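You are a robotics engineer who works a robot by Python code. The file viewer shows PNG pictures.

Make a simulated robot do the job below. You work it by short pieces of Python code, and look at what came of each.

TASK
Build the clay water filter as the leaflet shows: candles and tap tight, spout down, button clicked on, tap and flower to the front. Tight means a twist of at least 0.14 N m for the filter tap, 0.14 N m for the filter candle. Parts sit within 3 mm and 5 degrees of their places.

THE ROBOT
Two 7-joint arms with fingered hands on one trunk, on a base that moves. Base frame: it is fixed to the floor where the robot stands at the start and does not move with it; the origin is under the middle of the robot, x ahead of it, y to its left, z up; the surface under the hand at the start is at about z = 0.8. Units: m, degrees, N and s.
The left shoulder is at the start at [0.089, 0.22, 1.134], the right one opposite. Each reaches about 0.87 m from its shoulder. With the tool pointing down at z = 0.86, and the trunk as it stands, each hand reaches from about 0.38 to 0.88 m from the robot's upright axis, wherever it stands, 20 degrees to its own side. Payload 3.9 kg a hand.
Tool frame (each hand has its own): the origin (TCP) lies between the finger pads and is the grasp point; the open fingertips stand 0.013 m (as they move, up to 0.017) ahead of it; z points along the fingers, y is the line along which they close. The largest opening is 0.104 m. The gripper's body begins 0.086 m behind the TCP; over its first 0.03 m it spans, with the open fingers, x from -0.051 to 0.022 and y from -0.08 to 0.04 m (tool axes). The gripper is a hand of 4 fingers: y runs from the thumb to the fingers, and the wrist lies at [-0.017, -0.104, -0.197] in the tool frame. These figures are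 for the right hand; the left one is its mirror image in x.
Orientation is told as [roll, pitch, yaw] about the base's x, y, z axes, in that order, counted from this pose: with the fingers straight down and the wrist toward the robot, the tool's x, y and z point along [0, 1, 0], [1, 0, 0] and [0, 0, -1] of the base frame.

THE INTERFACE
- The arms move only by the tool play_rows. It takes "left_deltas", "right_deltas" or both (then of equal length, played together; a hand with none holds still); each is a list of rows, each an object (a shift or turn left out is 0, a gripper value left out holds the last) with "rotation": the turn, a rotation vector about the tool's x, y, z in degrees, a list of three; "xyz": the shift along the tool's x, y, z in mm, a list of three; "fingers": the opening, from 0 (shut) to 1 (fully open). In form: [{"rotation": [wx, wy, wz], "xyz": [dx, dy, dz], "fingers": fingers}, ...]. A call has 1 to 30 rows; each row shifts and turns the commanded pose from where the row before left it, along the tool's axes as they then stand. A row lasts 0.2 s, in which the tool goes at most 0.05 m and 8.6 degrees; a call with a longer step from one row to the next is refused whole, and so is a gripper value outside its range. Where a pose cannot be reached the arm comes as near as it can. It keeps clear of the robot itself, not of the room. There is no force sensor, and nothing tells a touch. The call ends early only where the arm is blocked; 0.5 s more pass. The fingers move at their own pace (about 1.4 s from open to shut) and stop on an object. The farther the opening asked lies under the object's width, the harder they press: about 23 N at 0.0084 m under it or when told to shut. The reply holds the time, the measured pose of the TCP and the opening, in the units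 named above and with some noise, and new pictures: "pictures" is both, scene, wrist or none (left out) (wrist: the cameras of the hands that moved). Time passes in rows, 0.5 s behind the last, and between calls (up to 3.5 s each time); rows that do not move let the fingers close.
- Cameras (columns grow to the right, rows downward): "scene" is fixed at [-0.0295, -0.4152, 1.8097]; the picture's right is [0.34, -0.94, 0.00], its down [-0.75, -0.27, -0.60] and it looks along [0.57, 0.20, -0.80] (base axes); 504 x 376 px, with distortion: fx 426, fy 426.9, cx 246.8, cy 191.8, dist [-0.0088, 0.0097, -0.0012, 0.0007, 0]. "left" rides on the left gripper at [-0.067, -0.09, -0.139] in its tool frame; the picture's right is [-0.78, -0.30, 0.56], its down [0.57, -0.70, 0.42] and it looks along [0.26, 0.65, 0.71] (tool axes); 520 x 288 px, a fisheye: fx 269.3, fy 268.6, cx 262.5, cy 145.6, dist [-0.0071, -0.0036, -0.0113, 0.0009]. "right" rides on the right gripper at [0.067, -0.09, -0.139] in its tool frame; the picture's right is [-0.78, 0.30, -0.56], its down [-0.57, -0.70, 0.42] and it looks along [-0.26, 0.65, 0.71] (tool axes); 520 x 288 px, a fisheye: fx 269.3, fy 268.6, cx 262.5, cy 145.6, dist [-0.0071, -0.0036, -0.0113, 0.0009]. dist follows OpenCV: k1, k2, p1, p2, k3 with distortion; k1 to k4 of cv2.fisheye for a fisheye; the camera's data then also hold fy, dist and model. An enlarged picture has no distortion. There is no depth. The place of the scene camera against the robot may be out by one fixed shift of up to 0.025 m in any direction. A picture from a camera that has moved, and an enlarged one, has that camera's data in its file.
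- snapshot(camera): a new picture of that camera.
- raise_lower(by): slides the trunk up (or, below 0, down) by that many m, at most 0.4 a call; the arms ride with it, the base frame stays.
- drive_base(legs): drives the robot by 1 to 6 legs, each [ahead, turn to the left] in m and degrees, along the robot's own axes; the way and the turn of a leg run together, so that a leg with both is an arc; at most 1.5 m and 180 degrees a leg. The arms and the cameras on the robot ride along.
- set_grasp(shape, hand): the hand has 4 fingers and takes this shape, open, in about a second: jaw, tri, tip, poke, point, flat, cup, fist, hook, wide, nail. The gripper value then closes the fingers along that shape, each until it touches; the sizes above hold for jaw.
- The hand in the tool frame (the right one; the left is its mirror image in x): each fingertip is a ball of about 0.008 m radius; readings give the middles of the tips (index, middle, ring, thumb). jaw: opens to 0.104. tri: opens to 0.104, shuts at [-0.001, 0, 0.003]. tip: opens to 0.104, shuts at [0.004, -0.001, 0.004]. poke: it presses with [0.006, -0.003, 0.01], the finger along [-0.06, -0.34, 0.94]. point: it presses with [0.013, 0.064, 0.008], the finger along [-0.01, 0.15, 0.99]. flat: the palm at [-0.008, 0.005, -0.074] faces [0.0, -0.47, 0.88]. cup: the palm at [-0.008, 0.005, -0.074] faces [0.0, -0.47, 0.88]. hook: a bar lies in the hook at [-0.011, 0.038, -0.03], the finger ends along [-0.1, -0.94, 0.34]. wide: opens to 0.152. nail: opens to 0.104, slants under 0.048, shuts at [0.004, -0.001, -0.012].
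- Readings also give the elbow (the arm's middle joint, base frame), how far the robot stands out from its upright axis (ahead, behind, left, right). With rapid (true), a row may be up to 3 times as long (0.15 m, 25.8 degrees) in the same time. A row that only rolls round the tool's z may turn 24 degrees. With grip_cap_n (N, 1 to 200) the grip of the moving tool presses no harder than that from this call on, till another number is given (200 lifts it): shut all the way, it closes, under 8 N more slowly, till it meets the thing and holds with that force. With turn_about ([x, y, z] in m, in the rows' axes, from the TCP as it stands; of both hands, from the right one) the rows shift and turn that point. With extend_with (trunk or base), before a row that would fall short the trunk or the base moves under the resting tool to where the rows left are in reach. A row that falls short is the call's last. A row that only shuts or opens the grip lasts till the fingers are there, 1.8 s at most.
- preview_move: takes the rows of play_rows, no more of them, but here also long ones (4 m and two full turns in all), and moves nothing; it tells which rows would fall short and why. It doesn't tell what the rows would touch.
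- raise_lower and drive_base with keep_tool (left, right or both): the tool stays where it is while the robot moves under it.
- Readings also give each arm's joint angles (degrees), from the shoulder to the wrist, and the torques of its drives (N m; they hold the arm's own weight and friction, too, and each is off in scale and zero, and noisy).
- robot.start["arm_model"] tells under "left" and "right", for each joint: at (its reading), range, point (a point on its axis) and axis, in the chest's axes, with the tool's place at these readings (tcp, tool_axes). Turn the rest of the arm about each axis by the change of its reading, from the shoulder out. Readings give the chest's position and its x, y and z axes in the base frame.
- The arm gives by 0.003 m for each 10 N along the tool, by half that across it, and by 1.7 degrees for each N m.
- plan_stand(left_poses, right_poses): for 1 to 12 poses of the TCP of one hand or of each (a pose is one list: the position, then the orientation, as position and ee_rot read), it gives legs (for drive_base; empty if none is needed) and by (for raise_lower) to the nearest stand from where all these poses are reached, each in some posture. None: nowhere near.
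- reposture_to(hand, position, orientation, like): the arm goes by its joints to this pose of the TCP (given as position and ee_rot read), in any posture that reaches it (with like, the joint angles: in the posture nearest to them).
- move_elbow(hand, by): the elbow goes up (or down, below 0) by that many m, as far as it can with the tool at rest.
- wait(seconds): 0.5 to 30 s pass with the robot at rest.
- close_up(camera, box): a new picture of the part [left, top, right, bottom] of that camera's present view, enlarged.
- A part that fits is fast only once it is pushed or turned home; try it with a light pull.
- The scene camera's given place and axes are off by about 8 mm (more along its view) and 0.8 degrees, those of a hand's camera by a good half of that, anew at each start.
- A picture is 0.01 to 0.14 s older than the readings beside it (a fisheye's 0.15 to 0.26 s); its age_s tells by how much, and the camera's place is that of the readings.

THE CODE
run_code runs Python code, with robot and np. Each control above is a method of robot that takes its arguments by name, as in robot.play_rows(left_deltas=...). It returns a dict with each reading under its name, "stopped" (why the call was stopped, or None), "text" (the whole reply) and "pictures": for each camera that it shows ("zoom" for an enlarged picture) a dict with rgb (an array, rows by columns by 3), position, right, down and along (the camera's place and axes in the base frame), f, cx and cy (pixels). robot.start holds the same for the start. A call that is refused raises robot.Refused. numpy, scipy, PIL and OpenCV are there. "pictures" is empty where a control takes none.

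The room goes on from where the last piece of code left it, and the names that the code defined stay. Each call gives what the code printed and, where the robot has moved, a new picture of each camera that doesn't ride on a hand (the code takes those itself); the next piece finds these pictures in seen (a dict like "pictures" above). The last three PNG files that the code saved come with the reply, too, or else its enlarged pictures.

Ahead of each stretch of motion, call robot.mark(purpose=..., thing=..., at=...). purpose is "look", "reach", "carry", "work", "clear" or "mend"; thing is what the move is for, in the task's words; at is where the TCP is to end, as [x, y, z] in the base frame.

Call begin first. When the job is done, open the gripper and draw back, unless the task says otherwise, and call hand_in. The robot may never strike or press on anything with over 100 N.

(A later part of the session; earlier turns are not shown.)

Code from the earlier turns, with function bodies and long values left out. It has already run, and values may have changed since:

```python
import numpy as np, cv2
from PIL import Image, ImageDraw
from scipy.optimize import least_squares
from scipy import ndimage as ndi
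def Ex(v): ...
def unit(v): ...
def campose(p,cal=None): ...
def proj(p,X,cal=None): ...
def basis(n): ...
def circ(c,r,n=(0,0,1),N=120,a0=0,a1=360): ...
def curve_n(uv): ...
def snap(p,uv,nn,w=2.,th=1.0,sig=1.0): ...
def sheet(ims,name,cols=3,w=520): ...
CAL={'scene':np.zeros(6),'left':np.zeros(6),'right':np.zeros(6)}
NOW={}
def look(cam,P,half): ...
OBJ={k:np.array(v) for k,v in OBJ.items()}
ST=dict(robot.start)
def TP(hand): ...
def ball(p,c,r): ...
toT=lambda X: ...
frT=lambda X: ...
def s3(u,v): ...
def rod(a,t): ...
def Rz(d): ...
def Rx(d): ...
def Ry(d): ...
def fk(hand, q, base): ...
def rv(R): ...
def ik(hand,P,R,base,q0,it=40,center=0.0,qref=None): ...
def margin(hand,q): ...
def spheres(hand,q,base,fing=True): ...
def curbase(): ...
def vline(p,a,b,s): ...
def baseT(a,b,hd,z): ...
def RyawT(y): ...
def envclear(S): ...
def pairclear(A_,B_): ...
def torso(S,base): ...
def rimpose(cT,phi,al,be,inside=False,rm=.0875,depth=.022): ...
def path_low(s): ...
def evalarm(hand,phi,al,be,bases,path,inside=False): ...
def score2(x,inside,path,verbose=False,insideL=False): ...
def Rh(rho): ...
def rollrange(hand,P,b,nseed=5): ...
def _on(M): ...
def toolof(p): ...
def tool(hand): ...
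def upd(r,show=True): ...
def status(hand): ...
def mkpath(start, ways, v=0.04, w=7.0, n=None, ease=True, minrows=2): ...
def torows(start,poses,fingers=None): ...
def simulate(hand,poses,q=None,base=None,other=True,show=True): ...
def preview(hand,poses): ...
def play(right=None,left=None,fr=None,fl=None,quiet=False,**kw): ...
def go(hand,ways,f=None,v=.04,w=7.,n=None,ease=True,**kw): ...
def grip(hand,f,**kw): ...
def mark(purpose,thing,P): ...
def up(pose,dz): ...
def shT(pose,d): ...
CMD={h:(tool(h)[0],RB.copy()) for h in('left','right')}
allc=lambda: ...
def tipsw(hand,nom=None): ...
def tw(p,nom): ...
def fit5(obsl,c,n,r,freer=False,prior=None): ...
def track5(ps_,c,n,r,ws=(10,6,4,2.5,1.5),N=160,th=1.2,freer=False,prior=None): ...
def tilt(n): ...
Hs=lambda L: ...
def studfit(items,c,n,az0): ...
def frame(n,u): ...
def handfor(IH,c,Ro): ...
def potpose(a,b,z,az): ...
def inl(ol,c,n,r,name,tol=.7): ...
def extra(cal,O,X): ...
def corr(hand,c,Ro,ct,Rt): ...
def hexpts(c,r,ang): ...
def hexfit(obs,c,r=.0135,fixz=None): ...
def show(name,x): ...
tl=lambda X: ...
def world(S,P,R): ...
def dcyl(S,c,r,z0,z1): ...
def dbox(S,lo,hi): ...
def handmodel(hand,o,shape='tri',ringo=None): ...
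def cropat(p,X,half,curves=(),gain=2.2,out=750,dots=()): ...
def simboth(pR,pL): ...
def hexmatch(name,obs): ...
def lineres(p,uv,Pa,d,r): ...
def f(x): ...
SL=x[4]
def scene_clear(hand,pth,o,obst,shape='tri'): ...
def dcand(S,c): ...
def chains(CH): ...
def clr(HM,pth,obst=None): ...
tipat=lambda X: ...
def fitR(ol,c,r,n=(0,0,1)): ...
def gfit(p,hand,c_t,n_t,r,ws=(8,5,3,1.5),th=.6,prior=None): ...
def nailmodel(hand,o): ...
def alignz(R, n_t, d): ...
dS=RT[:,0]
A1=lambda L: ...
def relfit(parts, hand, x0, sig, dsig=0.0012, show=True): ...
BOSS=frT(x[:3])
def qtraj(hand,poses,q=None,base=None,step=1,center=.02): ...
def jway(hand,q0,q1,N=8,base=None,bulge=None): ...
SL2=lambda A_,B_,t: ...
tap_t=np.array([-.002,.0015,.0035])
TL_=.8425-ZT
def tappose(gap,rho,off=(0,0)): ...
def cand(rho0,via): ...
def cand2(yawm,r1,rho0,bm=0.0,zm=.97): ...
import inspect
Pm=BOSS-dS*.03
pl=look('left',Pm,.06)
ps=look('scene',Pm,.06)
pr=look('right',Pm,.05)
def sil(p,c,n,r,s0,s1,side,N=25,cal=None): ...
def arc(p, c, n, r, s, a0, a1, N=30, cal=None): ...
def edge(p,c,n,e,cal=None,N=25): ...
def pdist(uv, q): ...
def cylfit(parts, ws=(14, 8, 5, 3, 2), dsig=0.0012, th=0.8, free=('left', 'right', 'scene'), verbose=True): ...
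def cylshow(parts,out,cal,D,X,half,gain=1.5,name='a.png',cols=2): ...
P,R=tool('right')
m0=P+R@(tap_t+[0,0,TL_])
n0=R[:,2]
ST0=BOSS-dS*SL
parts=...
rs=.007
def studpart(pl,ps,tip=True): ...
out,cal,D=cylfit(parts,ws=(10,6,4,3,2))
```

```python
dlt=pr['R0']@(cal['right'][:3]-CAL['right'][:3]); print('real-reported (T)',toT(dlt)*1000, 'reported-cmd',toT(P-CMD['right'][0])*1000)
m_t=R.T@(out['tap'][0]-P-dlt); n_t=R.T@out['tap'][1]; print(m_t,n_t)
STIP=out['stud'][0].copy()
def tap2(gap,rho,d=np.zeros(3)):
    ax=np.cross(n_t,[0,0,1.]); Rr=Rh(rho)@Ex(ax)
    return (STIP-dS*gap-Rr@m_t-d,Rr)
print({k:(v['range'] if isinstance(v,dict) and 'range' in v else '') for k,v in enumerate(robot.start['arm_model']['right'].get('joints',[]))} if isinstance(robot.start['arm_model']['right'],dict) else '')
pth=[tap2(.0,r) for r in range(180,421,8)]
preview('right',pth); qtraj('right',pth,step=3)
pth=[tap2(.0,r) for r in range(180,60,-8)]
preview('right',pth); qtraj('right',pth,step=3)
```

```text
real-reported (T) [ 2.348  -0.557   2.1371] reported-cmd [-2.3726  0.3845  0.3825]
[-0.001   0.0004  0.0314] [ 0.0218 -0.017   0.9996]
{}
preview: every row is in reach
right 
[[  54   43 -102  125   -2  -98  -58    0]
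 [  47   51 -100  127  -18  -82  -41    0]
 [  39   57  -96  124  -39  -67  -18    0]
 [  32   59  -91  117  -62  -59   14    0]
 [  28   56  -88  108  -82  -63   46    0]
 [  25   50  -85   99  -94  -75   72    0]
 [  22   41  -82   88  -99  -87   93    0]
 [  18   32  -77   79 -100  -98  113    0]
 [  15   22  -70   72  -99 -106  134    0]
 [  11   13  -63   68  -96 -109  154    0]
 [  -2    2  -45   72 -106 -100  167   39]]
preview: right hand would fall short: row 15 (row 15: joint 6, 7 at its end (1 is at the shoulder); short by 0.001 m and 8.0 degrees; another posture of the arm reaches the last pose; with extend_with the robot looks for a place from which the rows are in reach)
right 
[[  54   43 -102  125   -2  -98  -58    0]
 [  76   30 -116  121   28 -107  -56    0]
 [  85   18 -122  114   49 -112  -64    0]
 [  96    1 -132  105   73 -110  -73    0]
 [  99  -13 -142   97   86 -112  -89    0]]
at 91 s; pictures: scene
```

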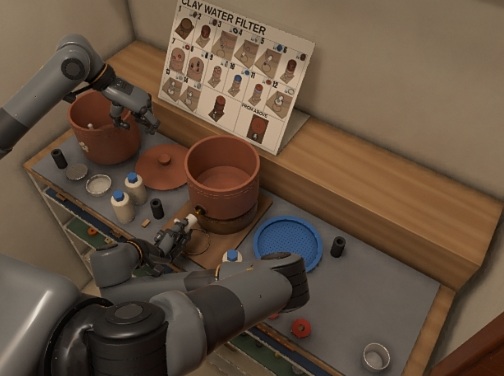

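```python
d180=dlt+(P-CMD['right'][0])
tg=tap2(.002,180,d180)
mark('carry','filter tap',tg[0])
go('right',[tap2(.009,180,d180),tg],v=.005,w=2,n=4)
def tapmeas(gap,d=None,tip=True,name='a.png',sides=(.016,.016,.012,.012),gain=1.2,usescene=True):
    NOW.pop('scene',None); Pm=STIP-dS*.005
    pl=look('left',Pm,.055); ps=look('scene',Pm,.055)
    sp=studpart(pl,ps,False); sp['c']=STIP.copy(); sp['sp']=np.array([.7,.7,.7])
    if gap<0: sp['E']=[(p,[(e[0],e[1],-gap+.002,e[3],e[4]) for e in es]) for p,es in sp['E'][:1]]
    else: sp['E'][1]=(ps,[('s',rs,.005,.010,1),('s',rs,.005,.010,-1)])
    parts={'stud':sp,'tap':dict(c=STIP-dS*gap,n=dS,sp=3.,sn=2,E=[(pl,[('s',.013,-sides[0],-.001,1),('s',.013,-sides[1],-.001,-1),('a',.013,0,-85,85)])]+([(ps,[('s',.013,-sides[2],-.001,1),('s',.013,-sides[3],-.001,-1),('a',.013,0,-85,85)])] if usescene else []))}
    if gap<-.007: del parts['stud']
    out,cal,D=cylfit(parts,ws=(12,8,5,3,2),free=('left','scene'),dsig=.0007)
    cylshow(parts,out,cal,D,Pm,.04,gain,name)
    print('rel mouth-stud tip (mm,T)',toT(out['tap'][0]-(out['stud'][0] if 'stud' in out else STIP))*1000,'vs STIP',toT(out['tap'][0]-STIP)*1000)
    return out,pl,ps
o2,pl,ps=tapmeas(.002)
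```

```text
right t 91.8 T [0.4734 0.0297 0.9286] err(mm,T) [-0.8 -1.   1. ] rot(T) [ 0.4  -0.24 -0.09] open 0.018 
   q [53.8, 42.3, -102.8, 124.7, -2.2, -98.7, -57.0] tau [9.69, 1.76, 5.77, 4.1, -1.25, -0.71, 0.0] elbow [ 0.38 -0.28  1.13] chest 1.2495
cam [-1.4  1.1 -4.2  0.   0.4  0. ] med res 0.11
stud [0.5075 0.0321 0.9293] [1.     0.0003 0.0001]
tap [0.5061 0.0311 0.9294] [ 1.     -0.0053  0.0024]
rel mouth-stud tip (mm,T) [-1.4733 -0.9885  0.0842] vs STIP [-1.4733 -1.0277  0.2002]
at 92 s; pictures: scene, a.png
```

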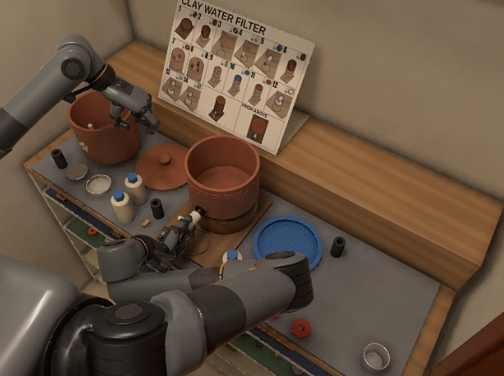

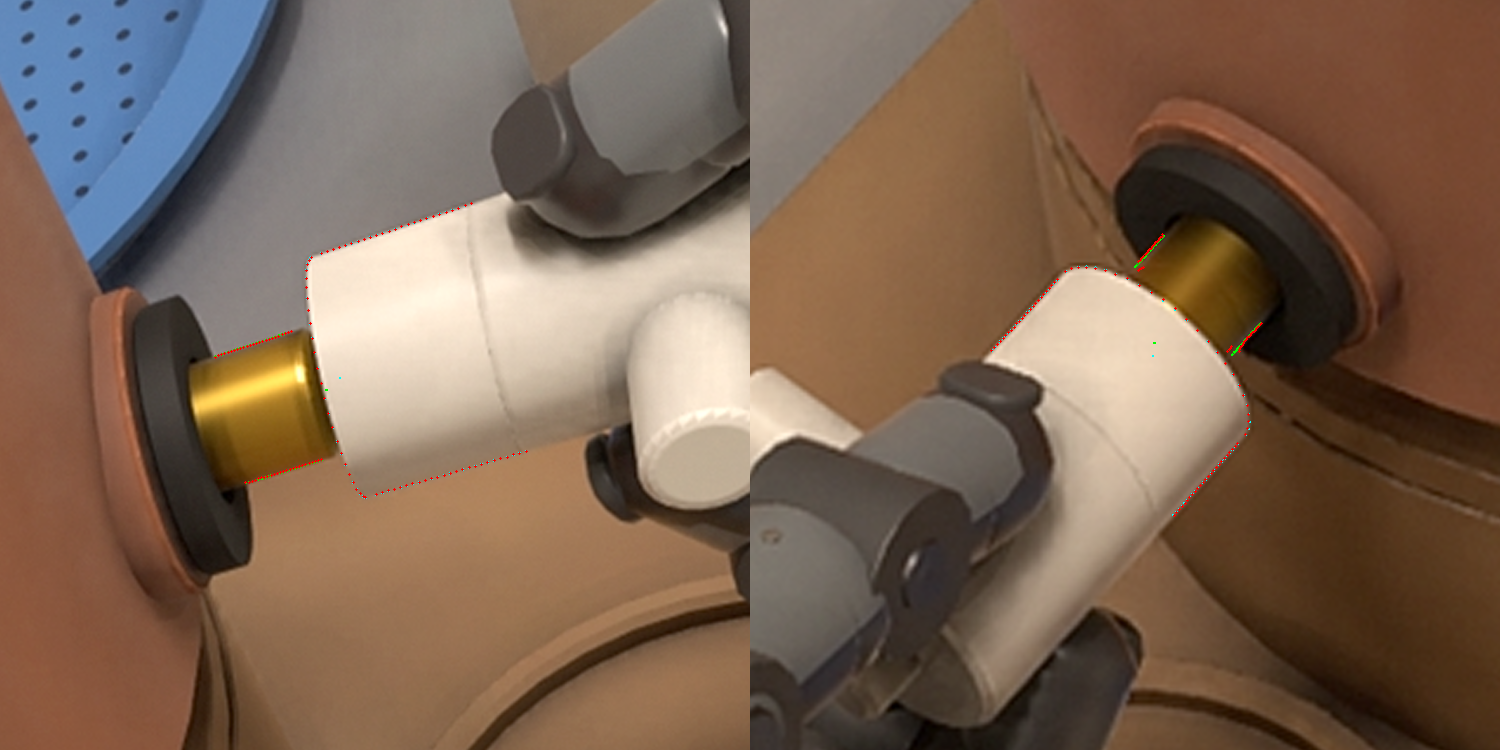

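```python
d180=d180+frT([0.0005,-.001,0.0001])
tg=tap2(-.004,180,d180)
mark('carry','filter tap',tg[0])
go('right',[tap2(.001,180,d180),tg],v=.003,w=2,n=4)
o2,pl,ps=tapmeas(-.004)
def potmeas(show=False):
    NOW.pop('scene',None); c=OBJ['pot_s'][:3]
    p1=look('scene',c,.11); p2=look('left',c,.12)
    cc,n,r,e,ol=track5([p1,p2],c,[0,0,1.],.0917,ws=(4,2.5,1.5))
    print('pot',toT(cc),'d mm',np.round(toT(cc-c)*1000,1),tilt(n),round(e,2)); return cc,n
potmeas()
```

```text
right t 93.1 T [0.4775 0.0332 0.9288] err(mm,T) [-2.2  1.6  1.3] rot(T) [ 0.28 -0.21 -0.01] open 0.018 
   q [54.1, 42.2, -102.4, 123.9, -1.8, -98.0, -57.3] tau [10.48, 2.87, 5.84, 3.88, -1.22, -0.46, -0.02] elbow [ 0.39 -0.27  1.13] chest 1.2495
cam [-1.8  1.1 -4.6 -0.   0.2 -0. ] med res 0.08
stud [0.5076 0.0319 0.9292] [ 1.      0.     -0.0002]
tap [0.5115 0.0325 0.9293] [ 0.9998 -0.018   0.0131]
rel mouth-stud tip (mm,T) [3.9786 0.5764 0.1204] vs STIP [3.9936 0.3015 0.1574]
pot [0.6191 0.0324 1.0206] d mm [-0.1 -0.   0.1] [-0.07  0.19] 0.14
at 93 s; pictures: scene, a.png
```

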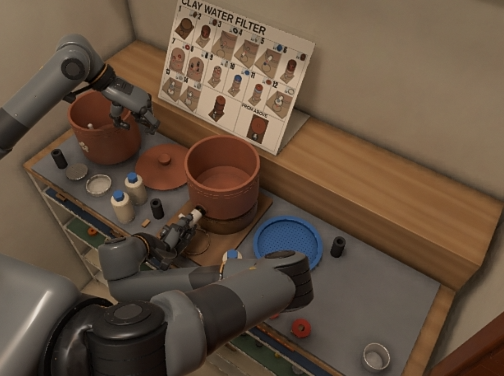

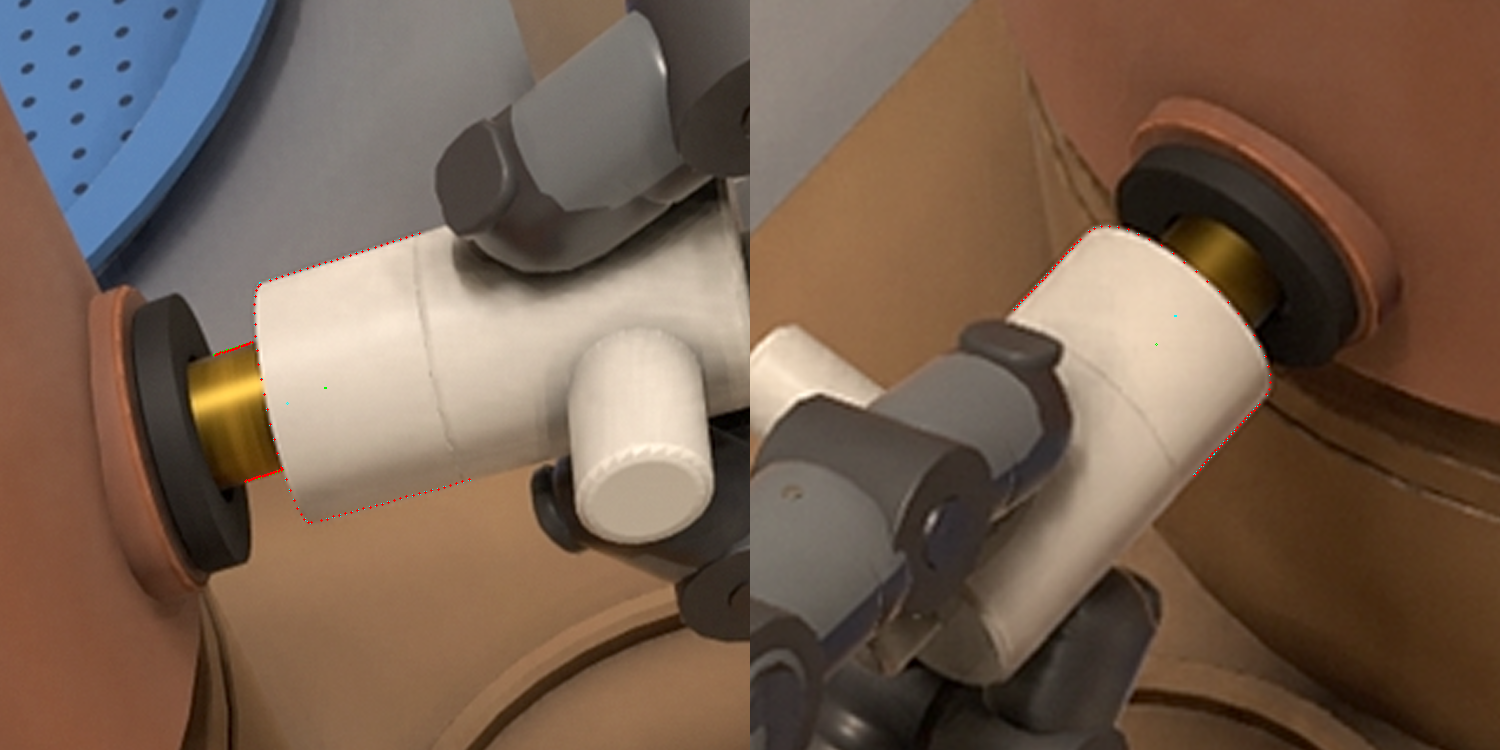

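```python
d180=d180+frT([0,.0005,0.0003])
tg=tap2(-.009,180,d180)
mark('work','filter tap',tg[0])
go('right',[tg],v=.002,w=2,n=3)
o2,pl,ps=tapmeas(-.008)
potmeas()
```

```text
right t 94.4 T [0.483  0.0302 0.9282] err(mm,T) [-1.7 -0.9  1. ] rot(T) [ 0.34 -0.19 -0.04] open 0.018 
   q [54.3, 42.7, -102.2, 123.7, -1.6, -97.2, -57.5] tau [9.27, 3.0, 5.45, 3.79, -0.93, -0.42, 0.01] elbow [ 0.38 -0.28  1.13] chest 1.2495
cam [-1.2  0.2 -3.3  0.1  0.3  0. ] med res 0.08
tap [0.5155 0.032  0.9296] [ 1.     -0.0039 -0.0014]
rel mouth-stud tip (mm,T) [ 7.9597 -0.1635  0.4006] vs STIP [ 7.9597 -0.1635  0.4006]
pot [0.6193 0.0325 1.0204] d mm [ 0.   0.  -0.1] [-0.08  0.18] 0.14
at 94 s; pictures: scene, a.png
```

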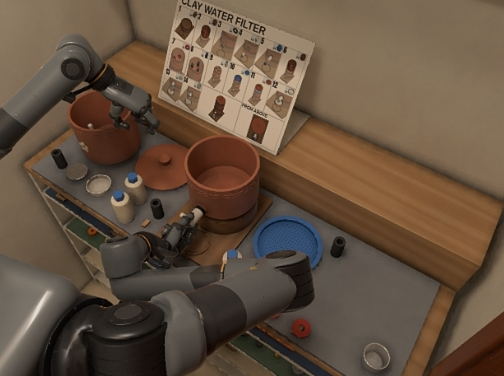

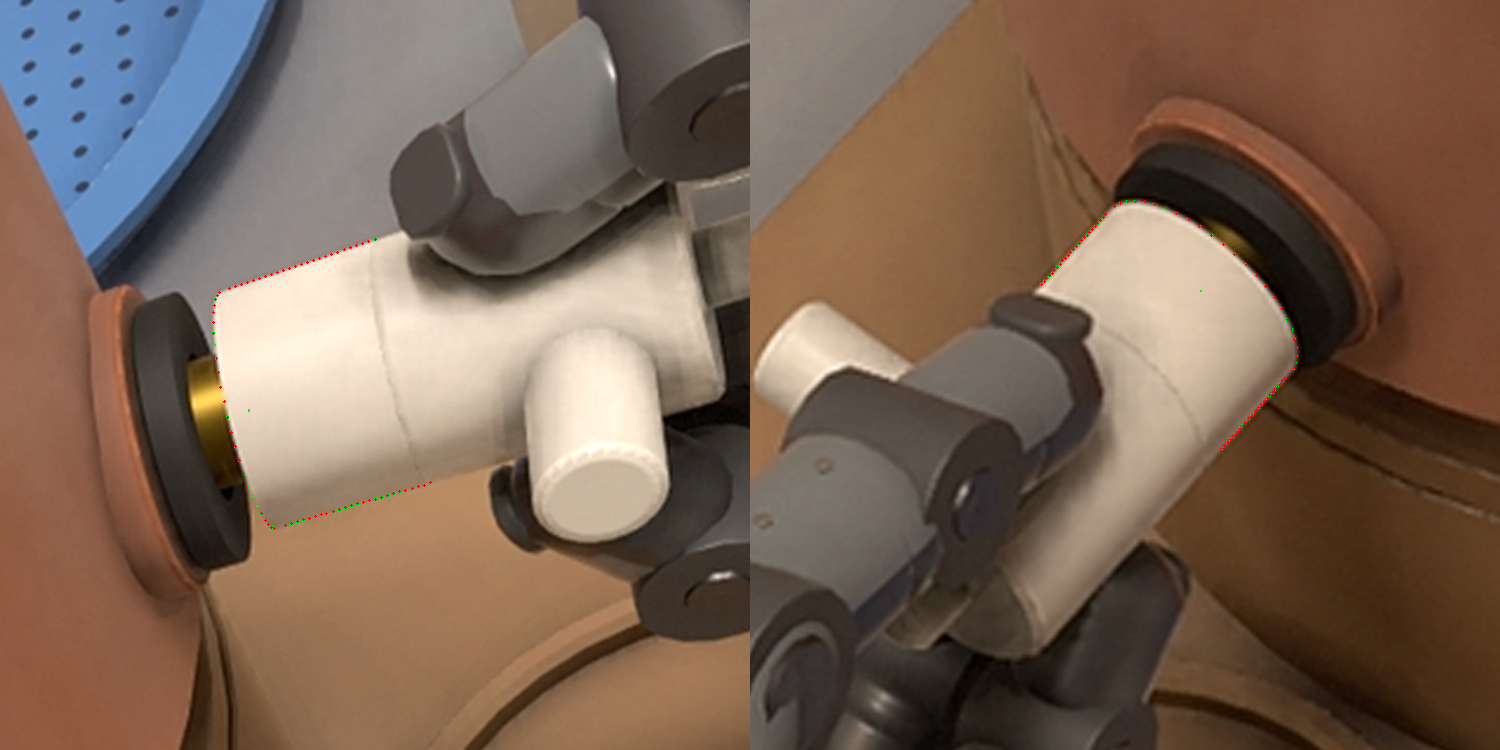

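```python
print(ST['right_fingertips'])
d_t=Rh(180).T@d180
def dof(rho,k=.3): return (1-k)*d180+k*Rh(rho)@d_t
def stroke(r0,r1,g0,g1,step=8.4,dfun=None):
    dfun=dfun or dof
    N=int(np.ceil(abs(r1-r0)/step))+1
    sp=np.ones(N); sp[[0,-1]]=.5; t=np.cumsum(sp)/sp.sum()
    return [tap2(g0+(g1-g0)*x,r0+(r1-r0)*x,dfun(r0+(r1-r0)*x)) for x in t]
pth=stroke(180,270,-.0095,-.0105)
mark('work','filter tap',pth[-1][0])
play(right=pth)
o2,pl,ps=tapmeas(-.009)
potmeas(); print(ST['right_fingertips'])
pr=look('right',Pm,.05); cropat(pr,Pm,.05,[circ(BOSS,.0155,dS,60),circ(o2['tap'][0],.013,o2['tap'][1],60),circ(o2['tap'][0]-o2['tap'][1]*.043,.013,o2['tap'][1],60)],1.5).save('b.png')
```

```text
[[0.0083, 0.0163, 0.0023], [-0.0115, 0.0161, 0.0045], [-0.0304, -0.004, -0.0651], [-0.0001, -0.0169, 0.0029]]
right t 97.3 T [0.4831 0.0318 0.9253] err(mm,T) [-3.1 -0.7 -0.3] rot(T) [-0.06 -0.02  0.15] open 0.0171 
   q [33.7, 57.0, -93.6, 109.2, -75.9, -63.5, 40.8] tau [9.72, 5.43, 6.48, 4.2, -0.4, -1.23, 0.06] elbow [ 0.32 -0.37  1.11] chest 1.2533
cam [-1.   0.2 -2.7  0.1  0.4  0. ] med res 0.1
tap [0.5163 0.0329 0.9295] [ 1.     -0.0071 -0.004 ]
rel mouth-stud tip (mm,T) [8.7931 0.7706 0.2767] vs STIP [8.7931 0.7706 0.2767]
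pot [0.6197 0.0327 1.0205] d mm [0.4 0.3 0. ] [-0.07  0.18] 0.15
[[0.0083, 0.0163, 0.0023], [-0.0115, 0.0161, 0.0045], [-0.0304, -0.004, -0.0651], [-0.0001, -0.0169, 0.0029]]
at 98 s; pictures: scene, a.png, b.png
```

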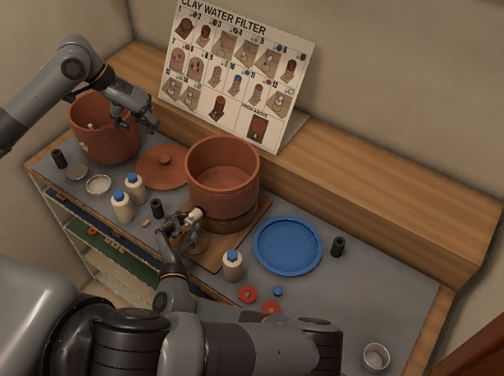

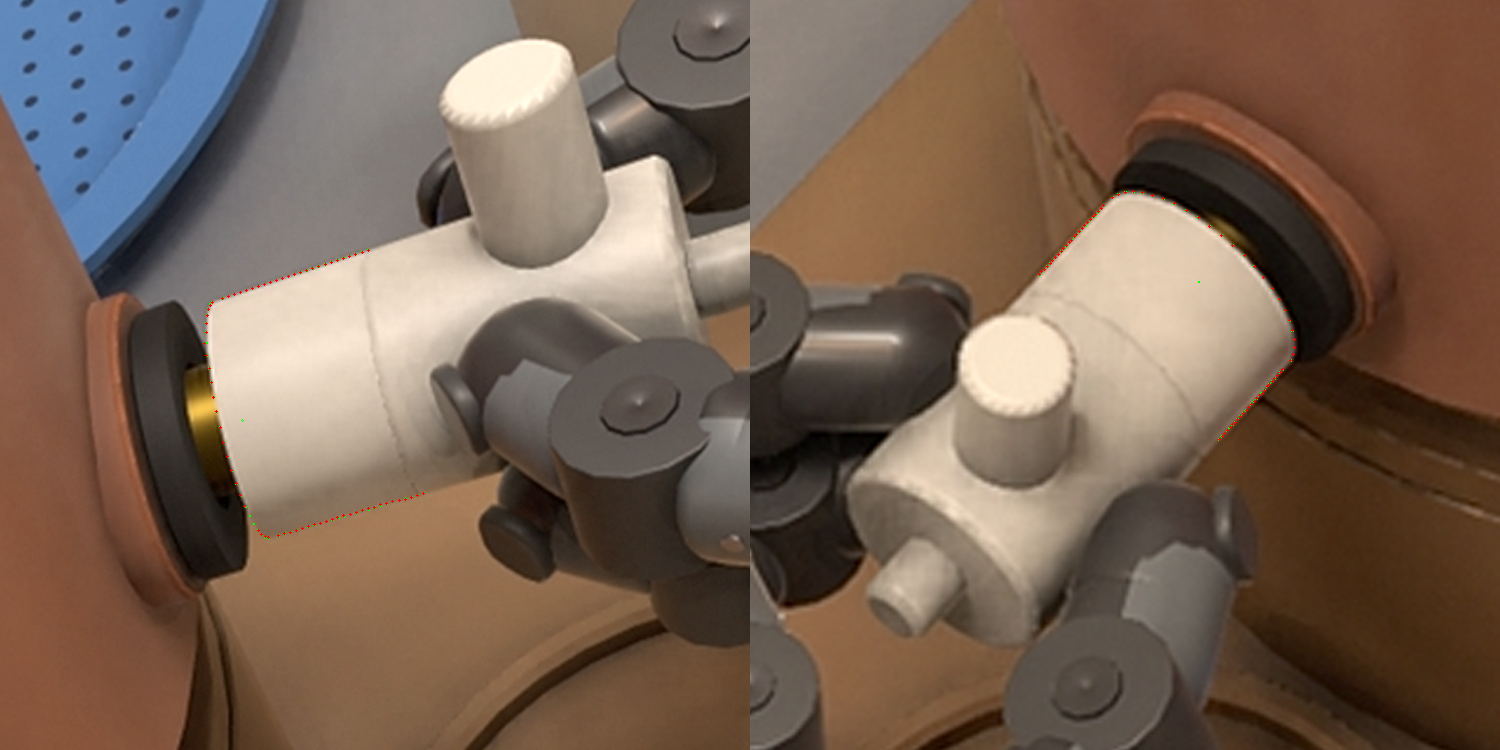

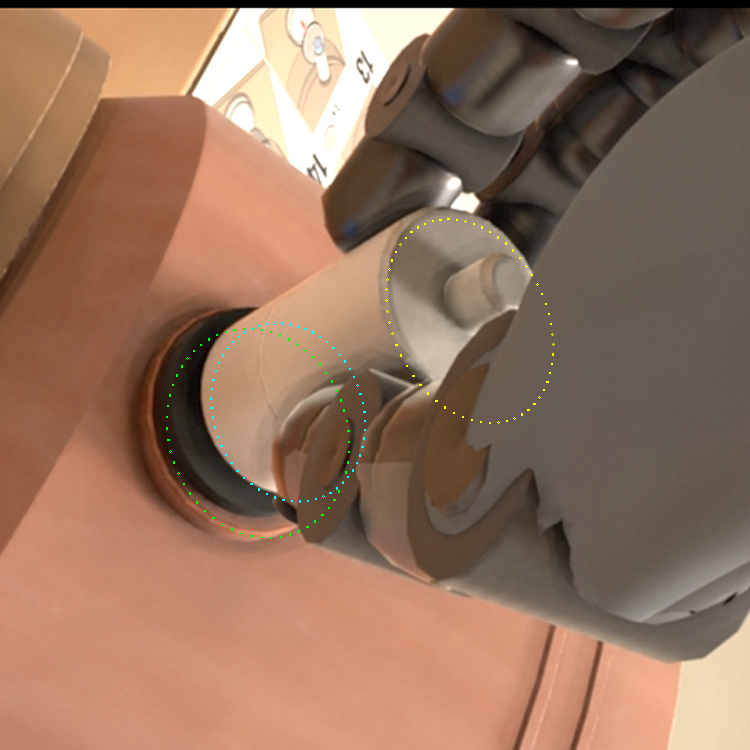

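```python
TS=[(90,pl,ps)]
pth=stroke(270,360,-.0105,-.0108)
mark('work','filter tap',pth[-1][0])
play(right=pth)
o2,pl,ps=tapmeas(-.009); TS.append((180,pl,ps))
potmeas(); print(ST['right_fingertips'])
def axprof(p,r=.0135,s0=-.004,s1=.022,ang=0):
    S=np.arange(s0,s1,.00005); X=np.array([arc(p,STIP,dS,r,s,ang-10,ang+10,9) for s in S]); uv=proj(p,X)
    I=np.asarray(p['rgb'],float); return S,np.stack([ndi.map_coordinates(I[...,i],[uv[...,1],uv[...,0]],order=1).mean(1) for i in range(3)],-1)
def axedges(p):
    S,I=axprof(p); g=np.linalg.norm(ndi.gaussian_filter1d(np.sqrt(I+5),3,axis=0,order=1),axis=1)
    from scipy.signal import find_peaks
    i,_=find_peaks(g,height=.03); return [(round(S[k]*1000,2),round(g[k],2)) for k in i]
for t,p,_ in TS: print(t,axedges(p))
```

```text
right t 101.3 T [0.4842 0.0334 0.9263] err(mm,T) [-2.3 -0.7 -0.8] rot(T) [ 0.29  0.01 -0.11] open 0.0164 
   q [17.0, 26.1, -73.5, 73.1, -99.5, -102.4, 125.1] tau [9.76, -0.42, 4.62, 5.6, -0.39, -0.99, 0.07] elbow [ 0.24 -0.27  0.99] chest 1.2529
cam [-0.9  0.2 -3.   0.   0.4  0. ] med res 0.08
tap [0.5175 0.0319 0.9296] [ 1.     -0.0011 -0.0032]
rel mouth-stud tip (mm,T) [ 9.9603 -0.2707  0.4451] vs STIP [ 9.9603 -0.2707  0.4451]
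pot [0.6206 0.0324 1.0205] d mm [ 1.3 -0.  -0. ] [-0.06  0.18] 0.14
[[0.0083, 0.0163, 0.0023], [-0.0105, 0.0146, 0.0034], [-0.0304, -0.004, -0.0651], [0.0001, -0.0181, 0.0021]]
90 [(np.float64(9.05), np.float64(0.74)), (np.float64(11.8), np.float64(0.68)), (np.float64(12.3), np.float64(0.16)), (np.float64(12.95), np.float64(0.18)), (np.float64(16.6), np.float64(0.35)), (np.float64(17.1), np.float64(0.22)), (np.float64(17.95), np.float64(0.53)), (np.float64(18.55), np.float64(0.09)), (np.float64(19.05), np.float64(0.06)), (np.float64(19.75), np.float64(0.03)), (np.float64(21.7), np.float64(0.17))]
180 [(np.float64(10.15), np.float64(0.91)), (np.float64(12.55), np.float64(0.54)), (np.float64(13.6), np.float64(0.14)), (np.float64(17.25), np.float64(0.31)), (np.float64(17.75), np.float64(0.2)), (np.float64(18.65), np.float64(0.55)), (np.float64(19.25), np.float64(0.1)), (np.float64(19.7), np.float64(0.07)), (np.float64(20.2), np.float64(0.03))]
at 102 s; pictures: scene, a.png
```

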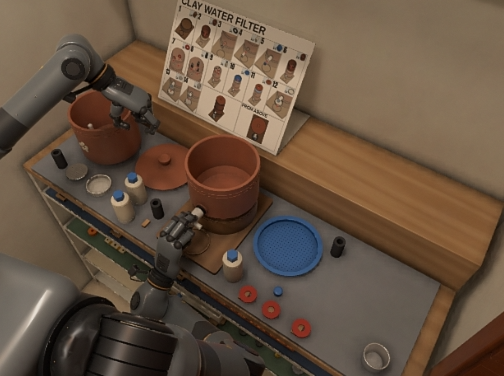

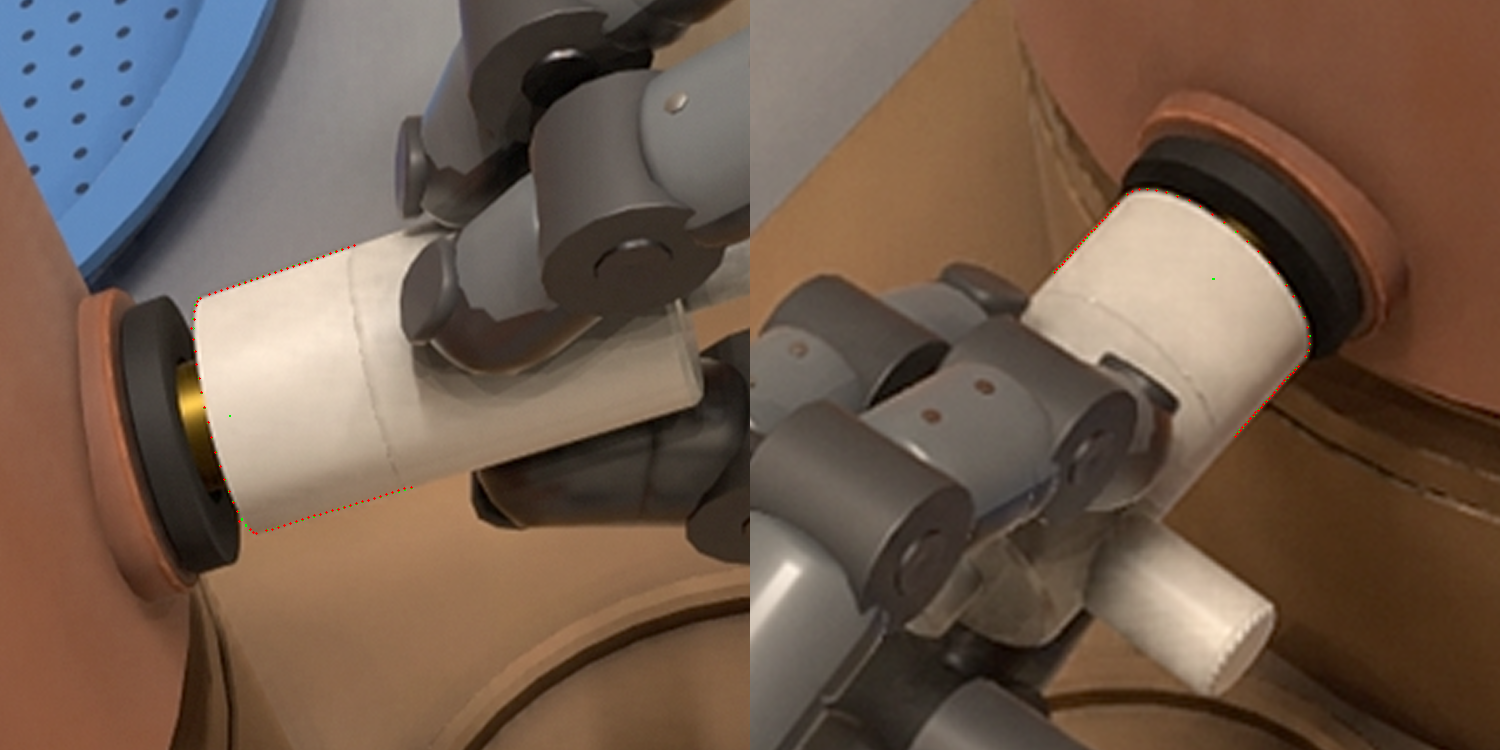

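```python
def tap3(depth,rho): return (STIP+dS*(depth-.0314)-d180,Rh(rho))
def rollrows(P,r0,r1,step):
    N=int(np.ceil(abs(r1-r0)/step))+1; sp=np.ones(N); sp[[0,-1]]=.5; t=np.cumsum(sp)/sp.sum()
    return [(P,Rh(r0+(r1-r0)*x)) for x in t]
def regrip(depth,r0,r1,step=15,fo=.74,settle=2):
    P,R=tap3(depth,r0)
    a=mkpath(CMD['right'],[(P,R)],n=3,ease=False); b=rollrows(P,r0,r1,step)
    pth=a+b+[b[-1]]*3
    mark('reach','filter tap',P)
    return play(right=pth,fr={0:fo,len(a)+len(b)-2:0},settle=settle)
regrip(.0103,360,180)
o2,pl,ps=tapmeas(-.010); potmeas(); print(ST['right_fingertips'],axedges(pl))
```

```text
right t 106.9 T [0.4843 0.0321 0.9273] err(mm,T) [-1.7 -0.7  1. ] rot(T) [ 0.12  0.16 -0.01] open 0.0271 
   q [40.2, 40.0, -90.6, 120.1, -10.8, -97.7, -68.5] tau [9.31, 1.51, 5.54, 4.27, -1.26, -0.51, -0.02] elbow [ 0.34 -0.29  1.08] chest 1.2528
cam [-0.7  0.2 -2.6  0.1  0.4  0. ] med res 0.08
tap [0.5176 0.0319 0.9295] [ 1.     -0.0024 -0.0041]
rel mouth-stud tip (mm,T) [10.0607 -0.261   0.3247] vs STIP [10.0607 -0.261   0.3247]
pot [0.6206 0.0324 1.0205] d mm [ 1.4 -0.  -0. ] [-0.06  0.16] 0.15
[[0.0077, 0.0194, 0.0041], [-0.0107, 0.0197, 0.0038], [-0.0299, -0.0069, -0.0538], [-0.0002, -0.0252, 0.0024]] [(np.float64(10.25), np.float64(0.91)), (np.float64(12.7), np.float64(0.54)), (np.float64(13.2), np.float64(0.13)), (np.float64(13.7), np.float64(0.14)), (np.float64(17.4), np.float64(0.31)), (np.float64(17.9), np.float64(0.21)), (np.float64(18.75), np.float64(0.55)), (np.float64(19.4), np.float64(0.12)), (np.float64(19.85), np.float64(0.06))]
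at 107 s; pictures: scene, a.png
```

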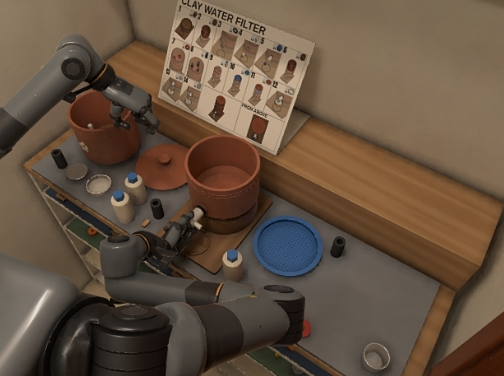

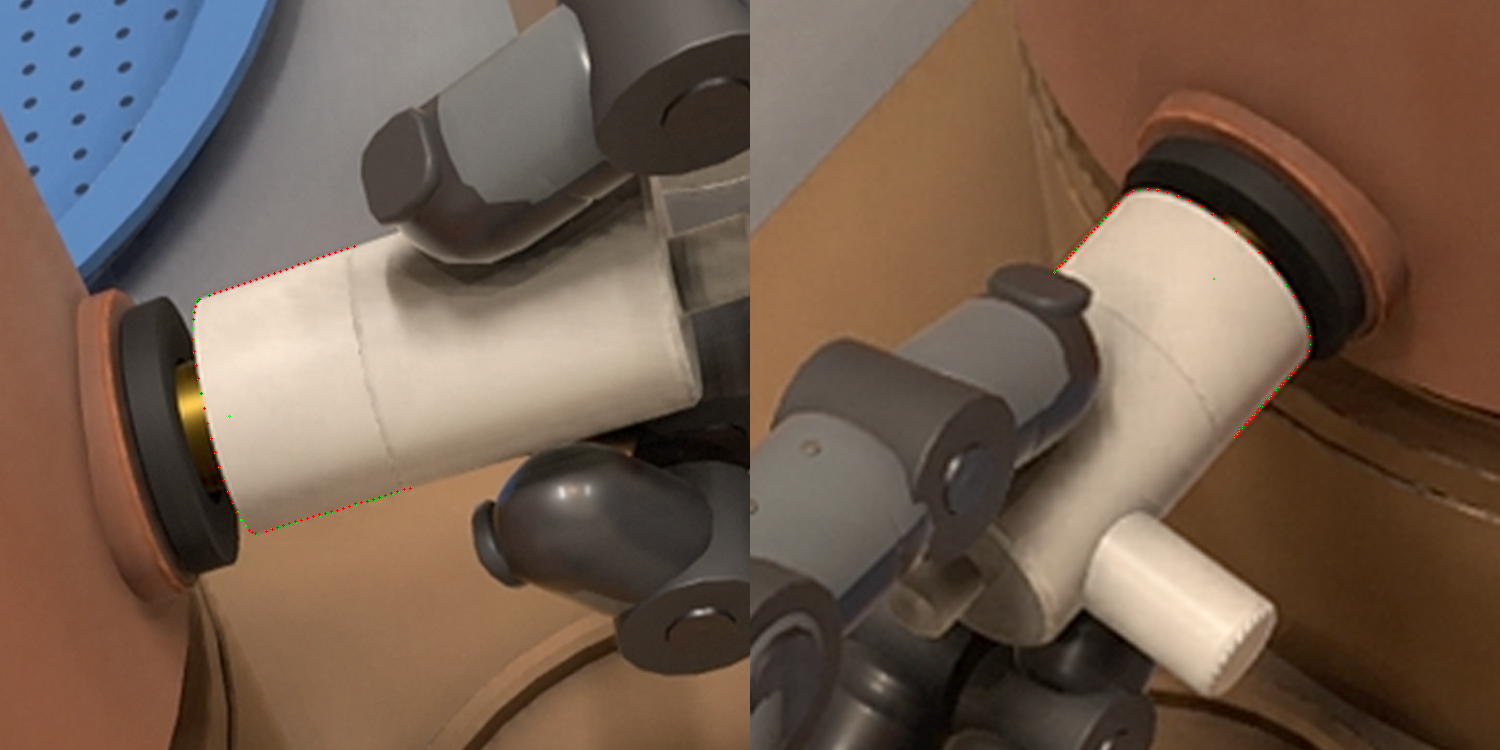

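```python
P=CMD['right'][0]; mark('work','filter tap',P)
play(right=rollrows(P,180,360,12))
o2,pl,ps=tapmeas(-.011); potmeas(); print(ST['right_fingertips'],[(float(a),float(b)) for a,b in axedges(pl)]); TS.append((360,pl,ps))
```

```text
right t 110.9 T [0.4848 0.0308 0.9266] err(mm,T) [-1.1 -2.1  0.3] rot(T) [ 0.11 -0.46  0.24] open 0.0162 
   q [15.3, 27.1, -71.4, 74.6, -101.6, -99.7, 126.0] tau [5.16, 0.29, 1.88, 4.07, 0.18, -0.16, 0.01] elbow [ 0.24 -0.28  0.99] chest 1.2526
cam [-1.   0.2 -2.8  0.1  0.3  0. ] med res 0.07
tap [0.5183 0.0318 0.9297] [ 1.      0.0012 -0.0011]
rel mouth-stud tip (mm,T) [10.7228 -0.3123  0.4688] vs STIP [10.7228 -0.3123  0.4688]
pot [0.6204 0.0323 1.0206] d mm [ 1.2 -0.1  0.1] [-0.06  0.19] 0.13
[[0.0081, 0.0152, 0.0044], [-0.0116, 0.0136, 0.0034], [-0.0305, -0.0051, -0.0645], [0.0002, -0.0189, 0.0035]] [(10.7, 0.94), (12.4, 0.52), (13.5, 0.23), (17.1, 0.31), (17.6, 0.23), (18.5, 0.51), (19.1, 0.07), (19.55, 0.07), (20.1, 0.03)]
at 111 s; pictures: scene, a.png
```

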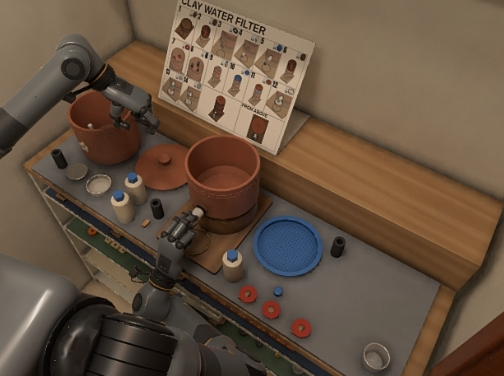

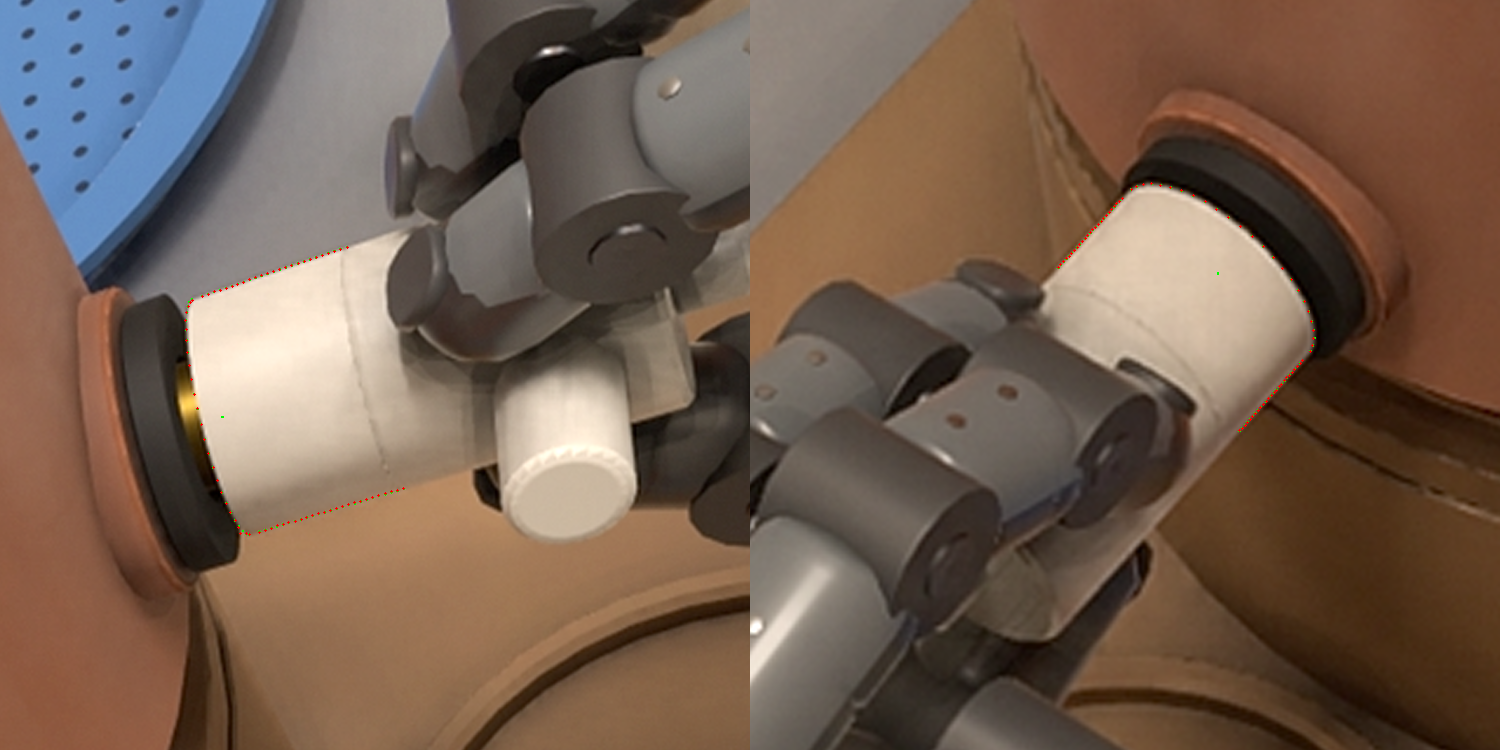

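```python
def cycle(depth,r0,r1,r2,fo=.74,step=12,**kw):
    P,R=tap3(depth,r0)
    a=mkpath(CMD['right'],[(P,R)],n=3,ease=False); b=rollrows(P,r0,r1,15)
    mark('reach','filter tap',P)
    play(right=a+b+[b[-1]],fr={0:fo,len(a)+len(b)-3:.42,len(a)+len(b):0},settle=0,quiet=True,**kw)
    print('gripped',ST['t'],ST['right_opening'],ST['right_fingertips'])
    mark('work','filter tap',P)
    return play(right=rollrows(P,r1,r2,step))
def tapstate(dep):
    o2,pl,ps=tapmeas(-dep); potmeas(); print(ST['right_fingertips'],[(float(a),float(b)) for a,b in axedges(pl)]); return o2,pl,ps
cycle(.0112,360,180,360)
o2,pl,ps=tapstate(.0115); TS.append((540,pl,ps))
if abs(toT(o2['tap'][0]-STIP)[0]-.0115)<.001:
    cycle(.0119,360,180,360)
    o2,pl,ps=tapstate(.0122); TS.append((720,pl,ps))
```

```text
gripped 117.5 0.0164 [[0.0084, 0.0153, 0.0042], [-0.0116, 0.0136, 0.0034], [-0.0302, -0.0074, -0.0593], [0.0002, -0.0189, 0.0035]]
right t 121.4 T [0.4857 0.0318 0.9273] err(mm,T) [-1.1 -1.   1. ] rot(T) [-0.22 -0.39  0.23] open 0.0135 
   q [14.0, 26.6, -69.5, 74.4, -103.3, -98.3, 126.3] tau [4.7, -0.21, 1.6, 4.67, 0.19, -0.03, 0.07] elbow [ 0.23 -0.28  0.99] chest 1.2533
cam [-0.8  0.2 -2.9  0.1  0.4  0. ] med res 0.08
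tap [0.519  0.0319 0.9296] [ 1.      0.0013 -0.0006]
rel mouth-stud tip (mm,T) [11.4265 -0.277   0.4413] vs STIP [11.4265 -0.277   0.4413]
pot [0.6205 0.0324 1.0205] d mm [ 1.2 -0.1  0. ] [-0.05  0.17] 0.14
[[0.0084, 0.0153, 0.0042], [-0.0117, 0.0139, 0.0058], [-0.0304, -0.005, -0.0641], [0.0004, -0.0183, 0.0027]] [(-3.8, 0.06), (11.6, 0.92), (12.55, 0.52), (13.6, 0.23), (17.25, 0.31), (17.75, 0.21), (18.6, 0.54), (19.25, 0.09), (19.7, 0.06), (20.2, 0.04), (20.8, 0.03)]
gripped 127.9 0.018 [[0.0084, 0.0153, 0.0042], [-0.0104, 0.015, 0.0039], [-0.0297, -0.0072, -0.0544], [0.0004, -0.0199, 0.0031]]
right t 131.9 T [0.4849 0.0339 0.9269] err(mm,T) [-2.7  1.1  0.6] rot(T) [ 0.37 -0.29 -0.06] open 0.017 
   q [12.9, 25.9, -67.8, 74.4, -104.6, -97.6, 126.6] tau [5.37, 0.68, 2.73, 5.08, 0.09, -0.6, -0.01] elbow [ 0.22 -0.27  0.99] chest 1.2525
cam [-0.1 -0.  -0.3  0.1  0.1  0.1] med res 0.13
tap [0.5208 0.033  0.9276] [ 1.      0.0017 -0.0053]
rel mouth-stud tip (mm,T) [13.3047  0.8673 -1.5757] vs STIP [13.3047  0.8673 -1.5757]
pot [0.6215 0.0333 1.0191] d mm [ 2.3  0.8 -1.4] [-0.19  0.18] 0.19
[[0.0084, 0.0153, 0.0042], [-0.0112, 0.0131, 0.0024], [-0.0296, -0.0053, -0.0643], [0.0006, -0.0196, 0.002]] [(-3.2, 0.07), (-2.5, 0.15), (13.2, 1.26), (14.4, 0.27), (18.05, 0.32), (18.55, 0.24), (19.45, 0.46), (20.05, 0.07), (20.5, 0.07), (21.2, 0.03)]
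at 132 s; pictures: scene, a.png
```

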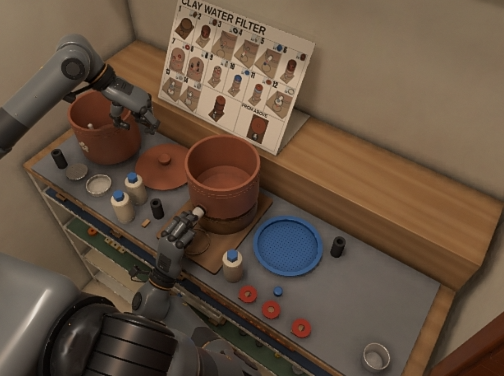

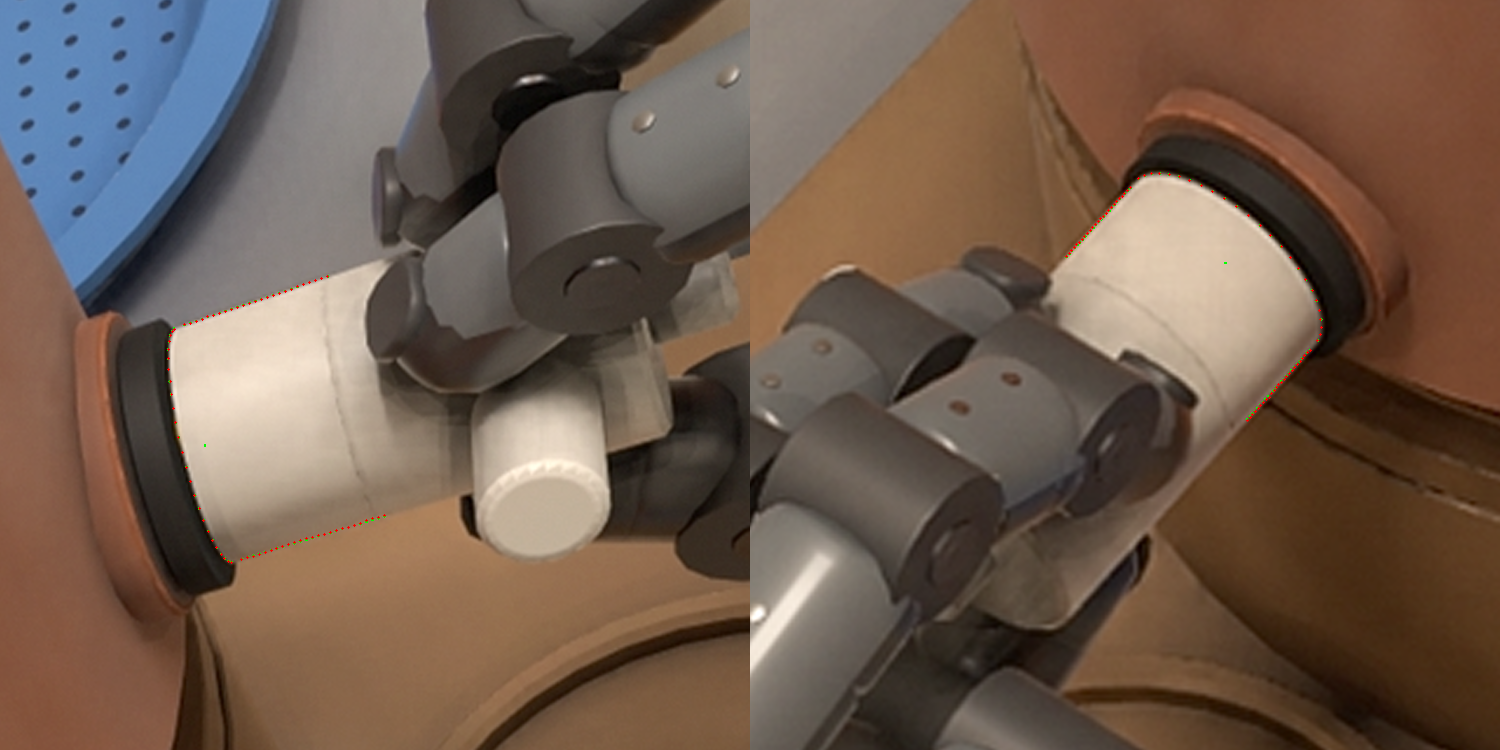

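```python
cycle(.0126,360,180,360)
o2,pl,ps=tapstate(.0135); TS.append((900,pl,ps))
pz=look('left',STIP+dS*.014,.02); cropat(pz,STIP+dS*.014,.018,[],2.5).save('b.png')
```

```text
gripped 138.4 0.0185 [[0.0084, 0.0153, 0.0042], [-0.0112, 0.0147, 0.0032], [-0.0295, -0.0068, -0.0572], [0.0008, -0.0195, 0.0032]]
right t 142.1 T [0.4863 0.0323 0.9276] err(mm,T) [-2.  -0.5  1.3] rot(T) [ 0.19 -0.13 -0.  ] open 0.0174 
   q [11.7, 25.7, -66.1, 74.8, -105.9, -96.1, 126.8] tau [5.92, 0.74, 2.48, 5.42, 0.11, -0.46, 0.05] elbow [ 0.22 -0.28  0.99] chest 1.2524
cam [-0.   0.  -0.5  0.2  0.1  0.1] med res 0.15
tap [0.5215 0.0329 0.9278] [ 1.      0.0005 -0.0021]
rel mouth-stud tip (mm,T) [14.004   0.7348 -1.3491] vs STIP [14.004   0.7348 -1.3491]
pot [0.6214 0.033  1.0194] d mm [ 2.1  0.6 -1.1] [-0.1   0.05] 0.2
[[0.0084, 0.0153, 0.0042], [-0.0109, 0.0151, 0.0039], [-0.0305, -0.0038, -0.0639], [0.0008, -0.0195, 0.0032]] [(-2.35, 0.07), (-1.6, 0.17), (14.0, 1.33), (14.55, 0.34), (18.15, 0.33), (18.65, 0.21), (19.5, 0.53), (20.15, 0.09), (20.6, 0.06), (21.1, 0.03)]
at 142 s; pictures: scene, a.png, b.png
```

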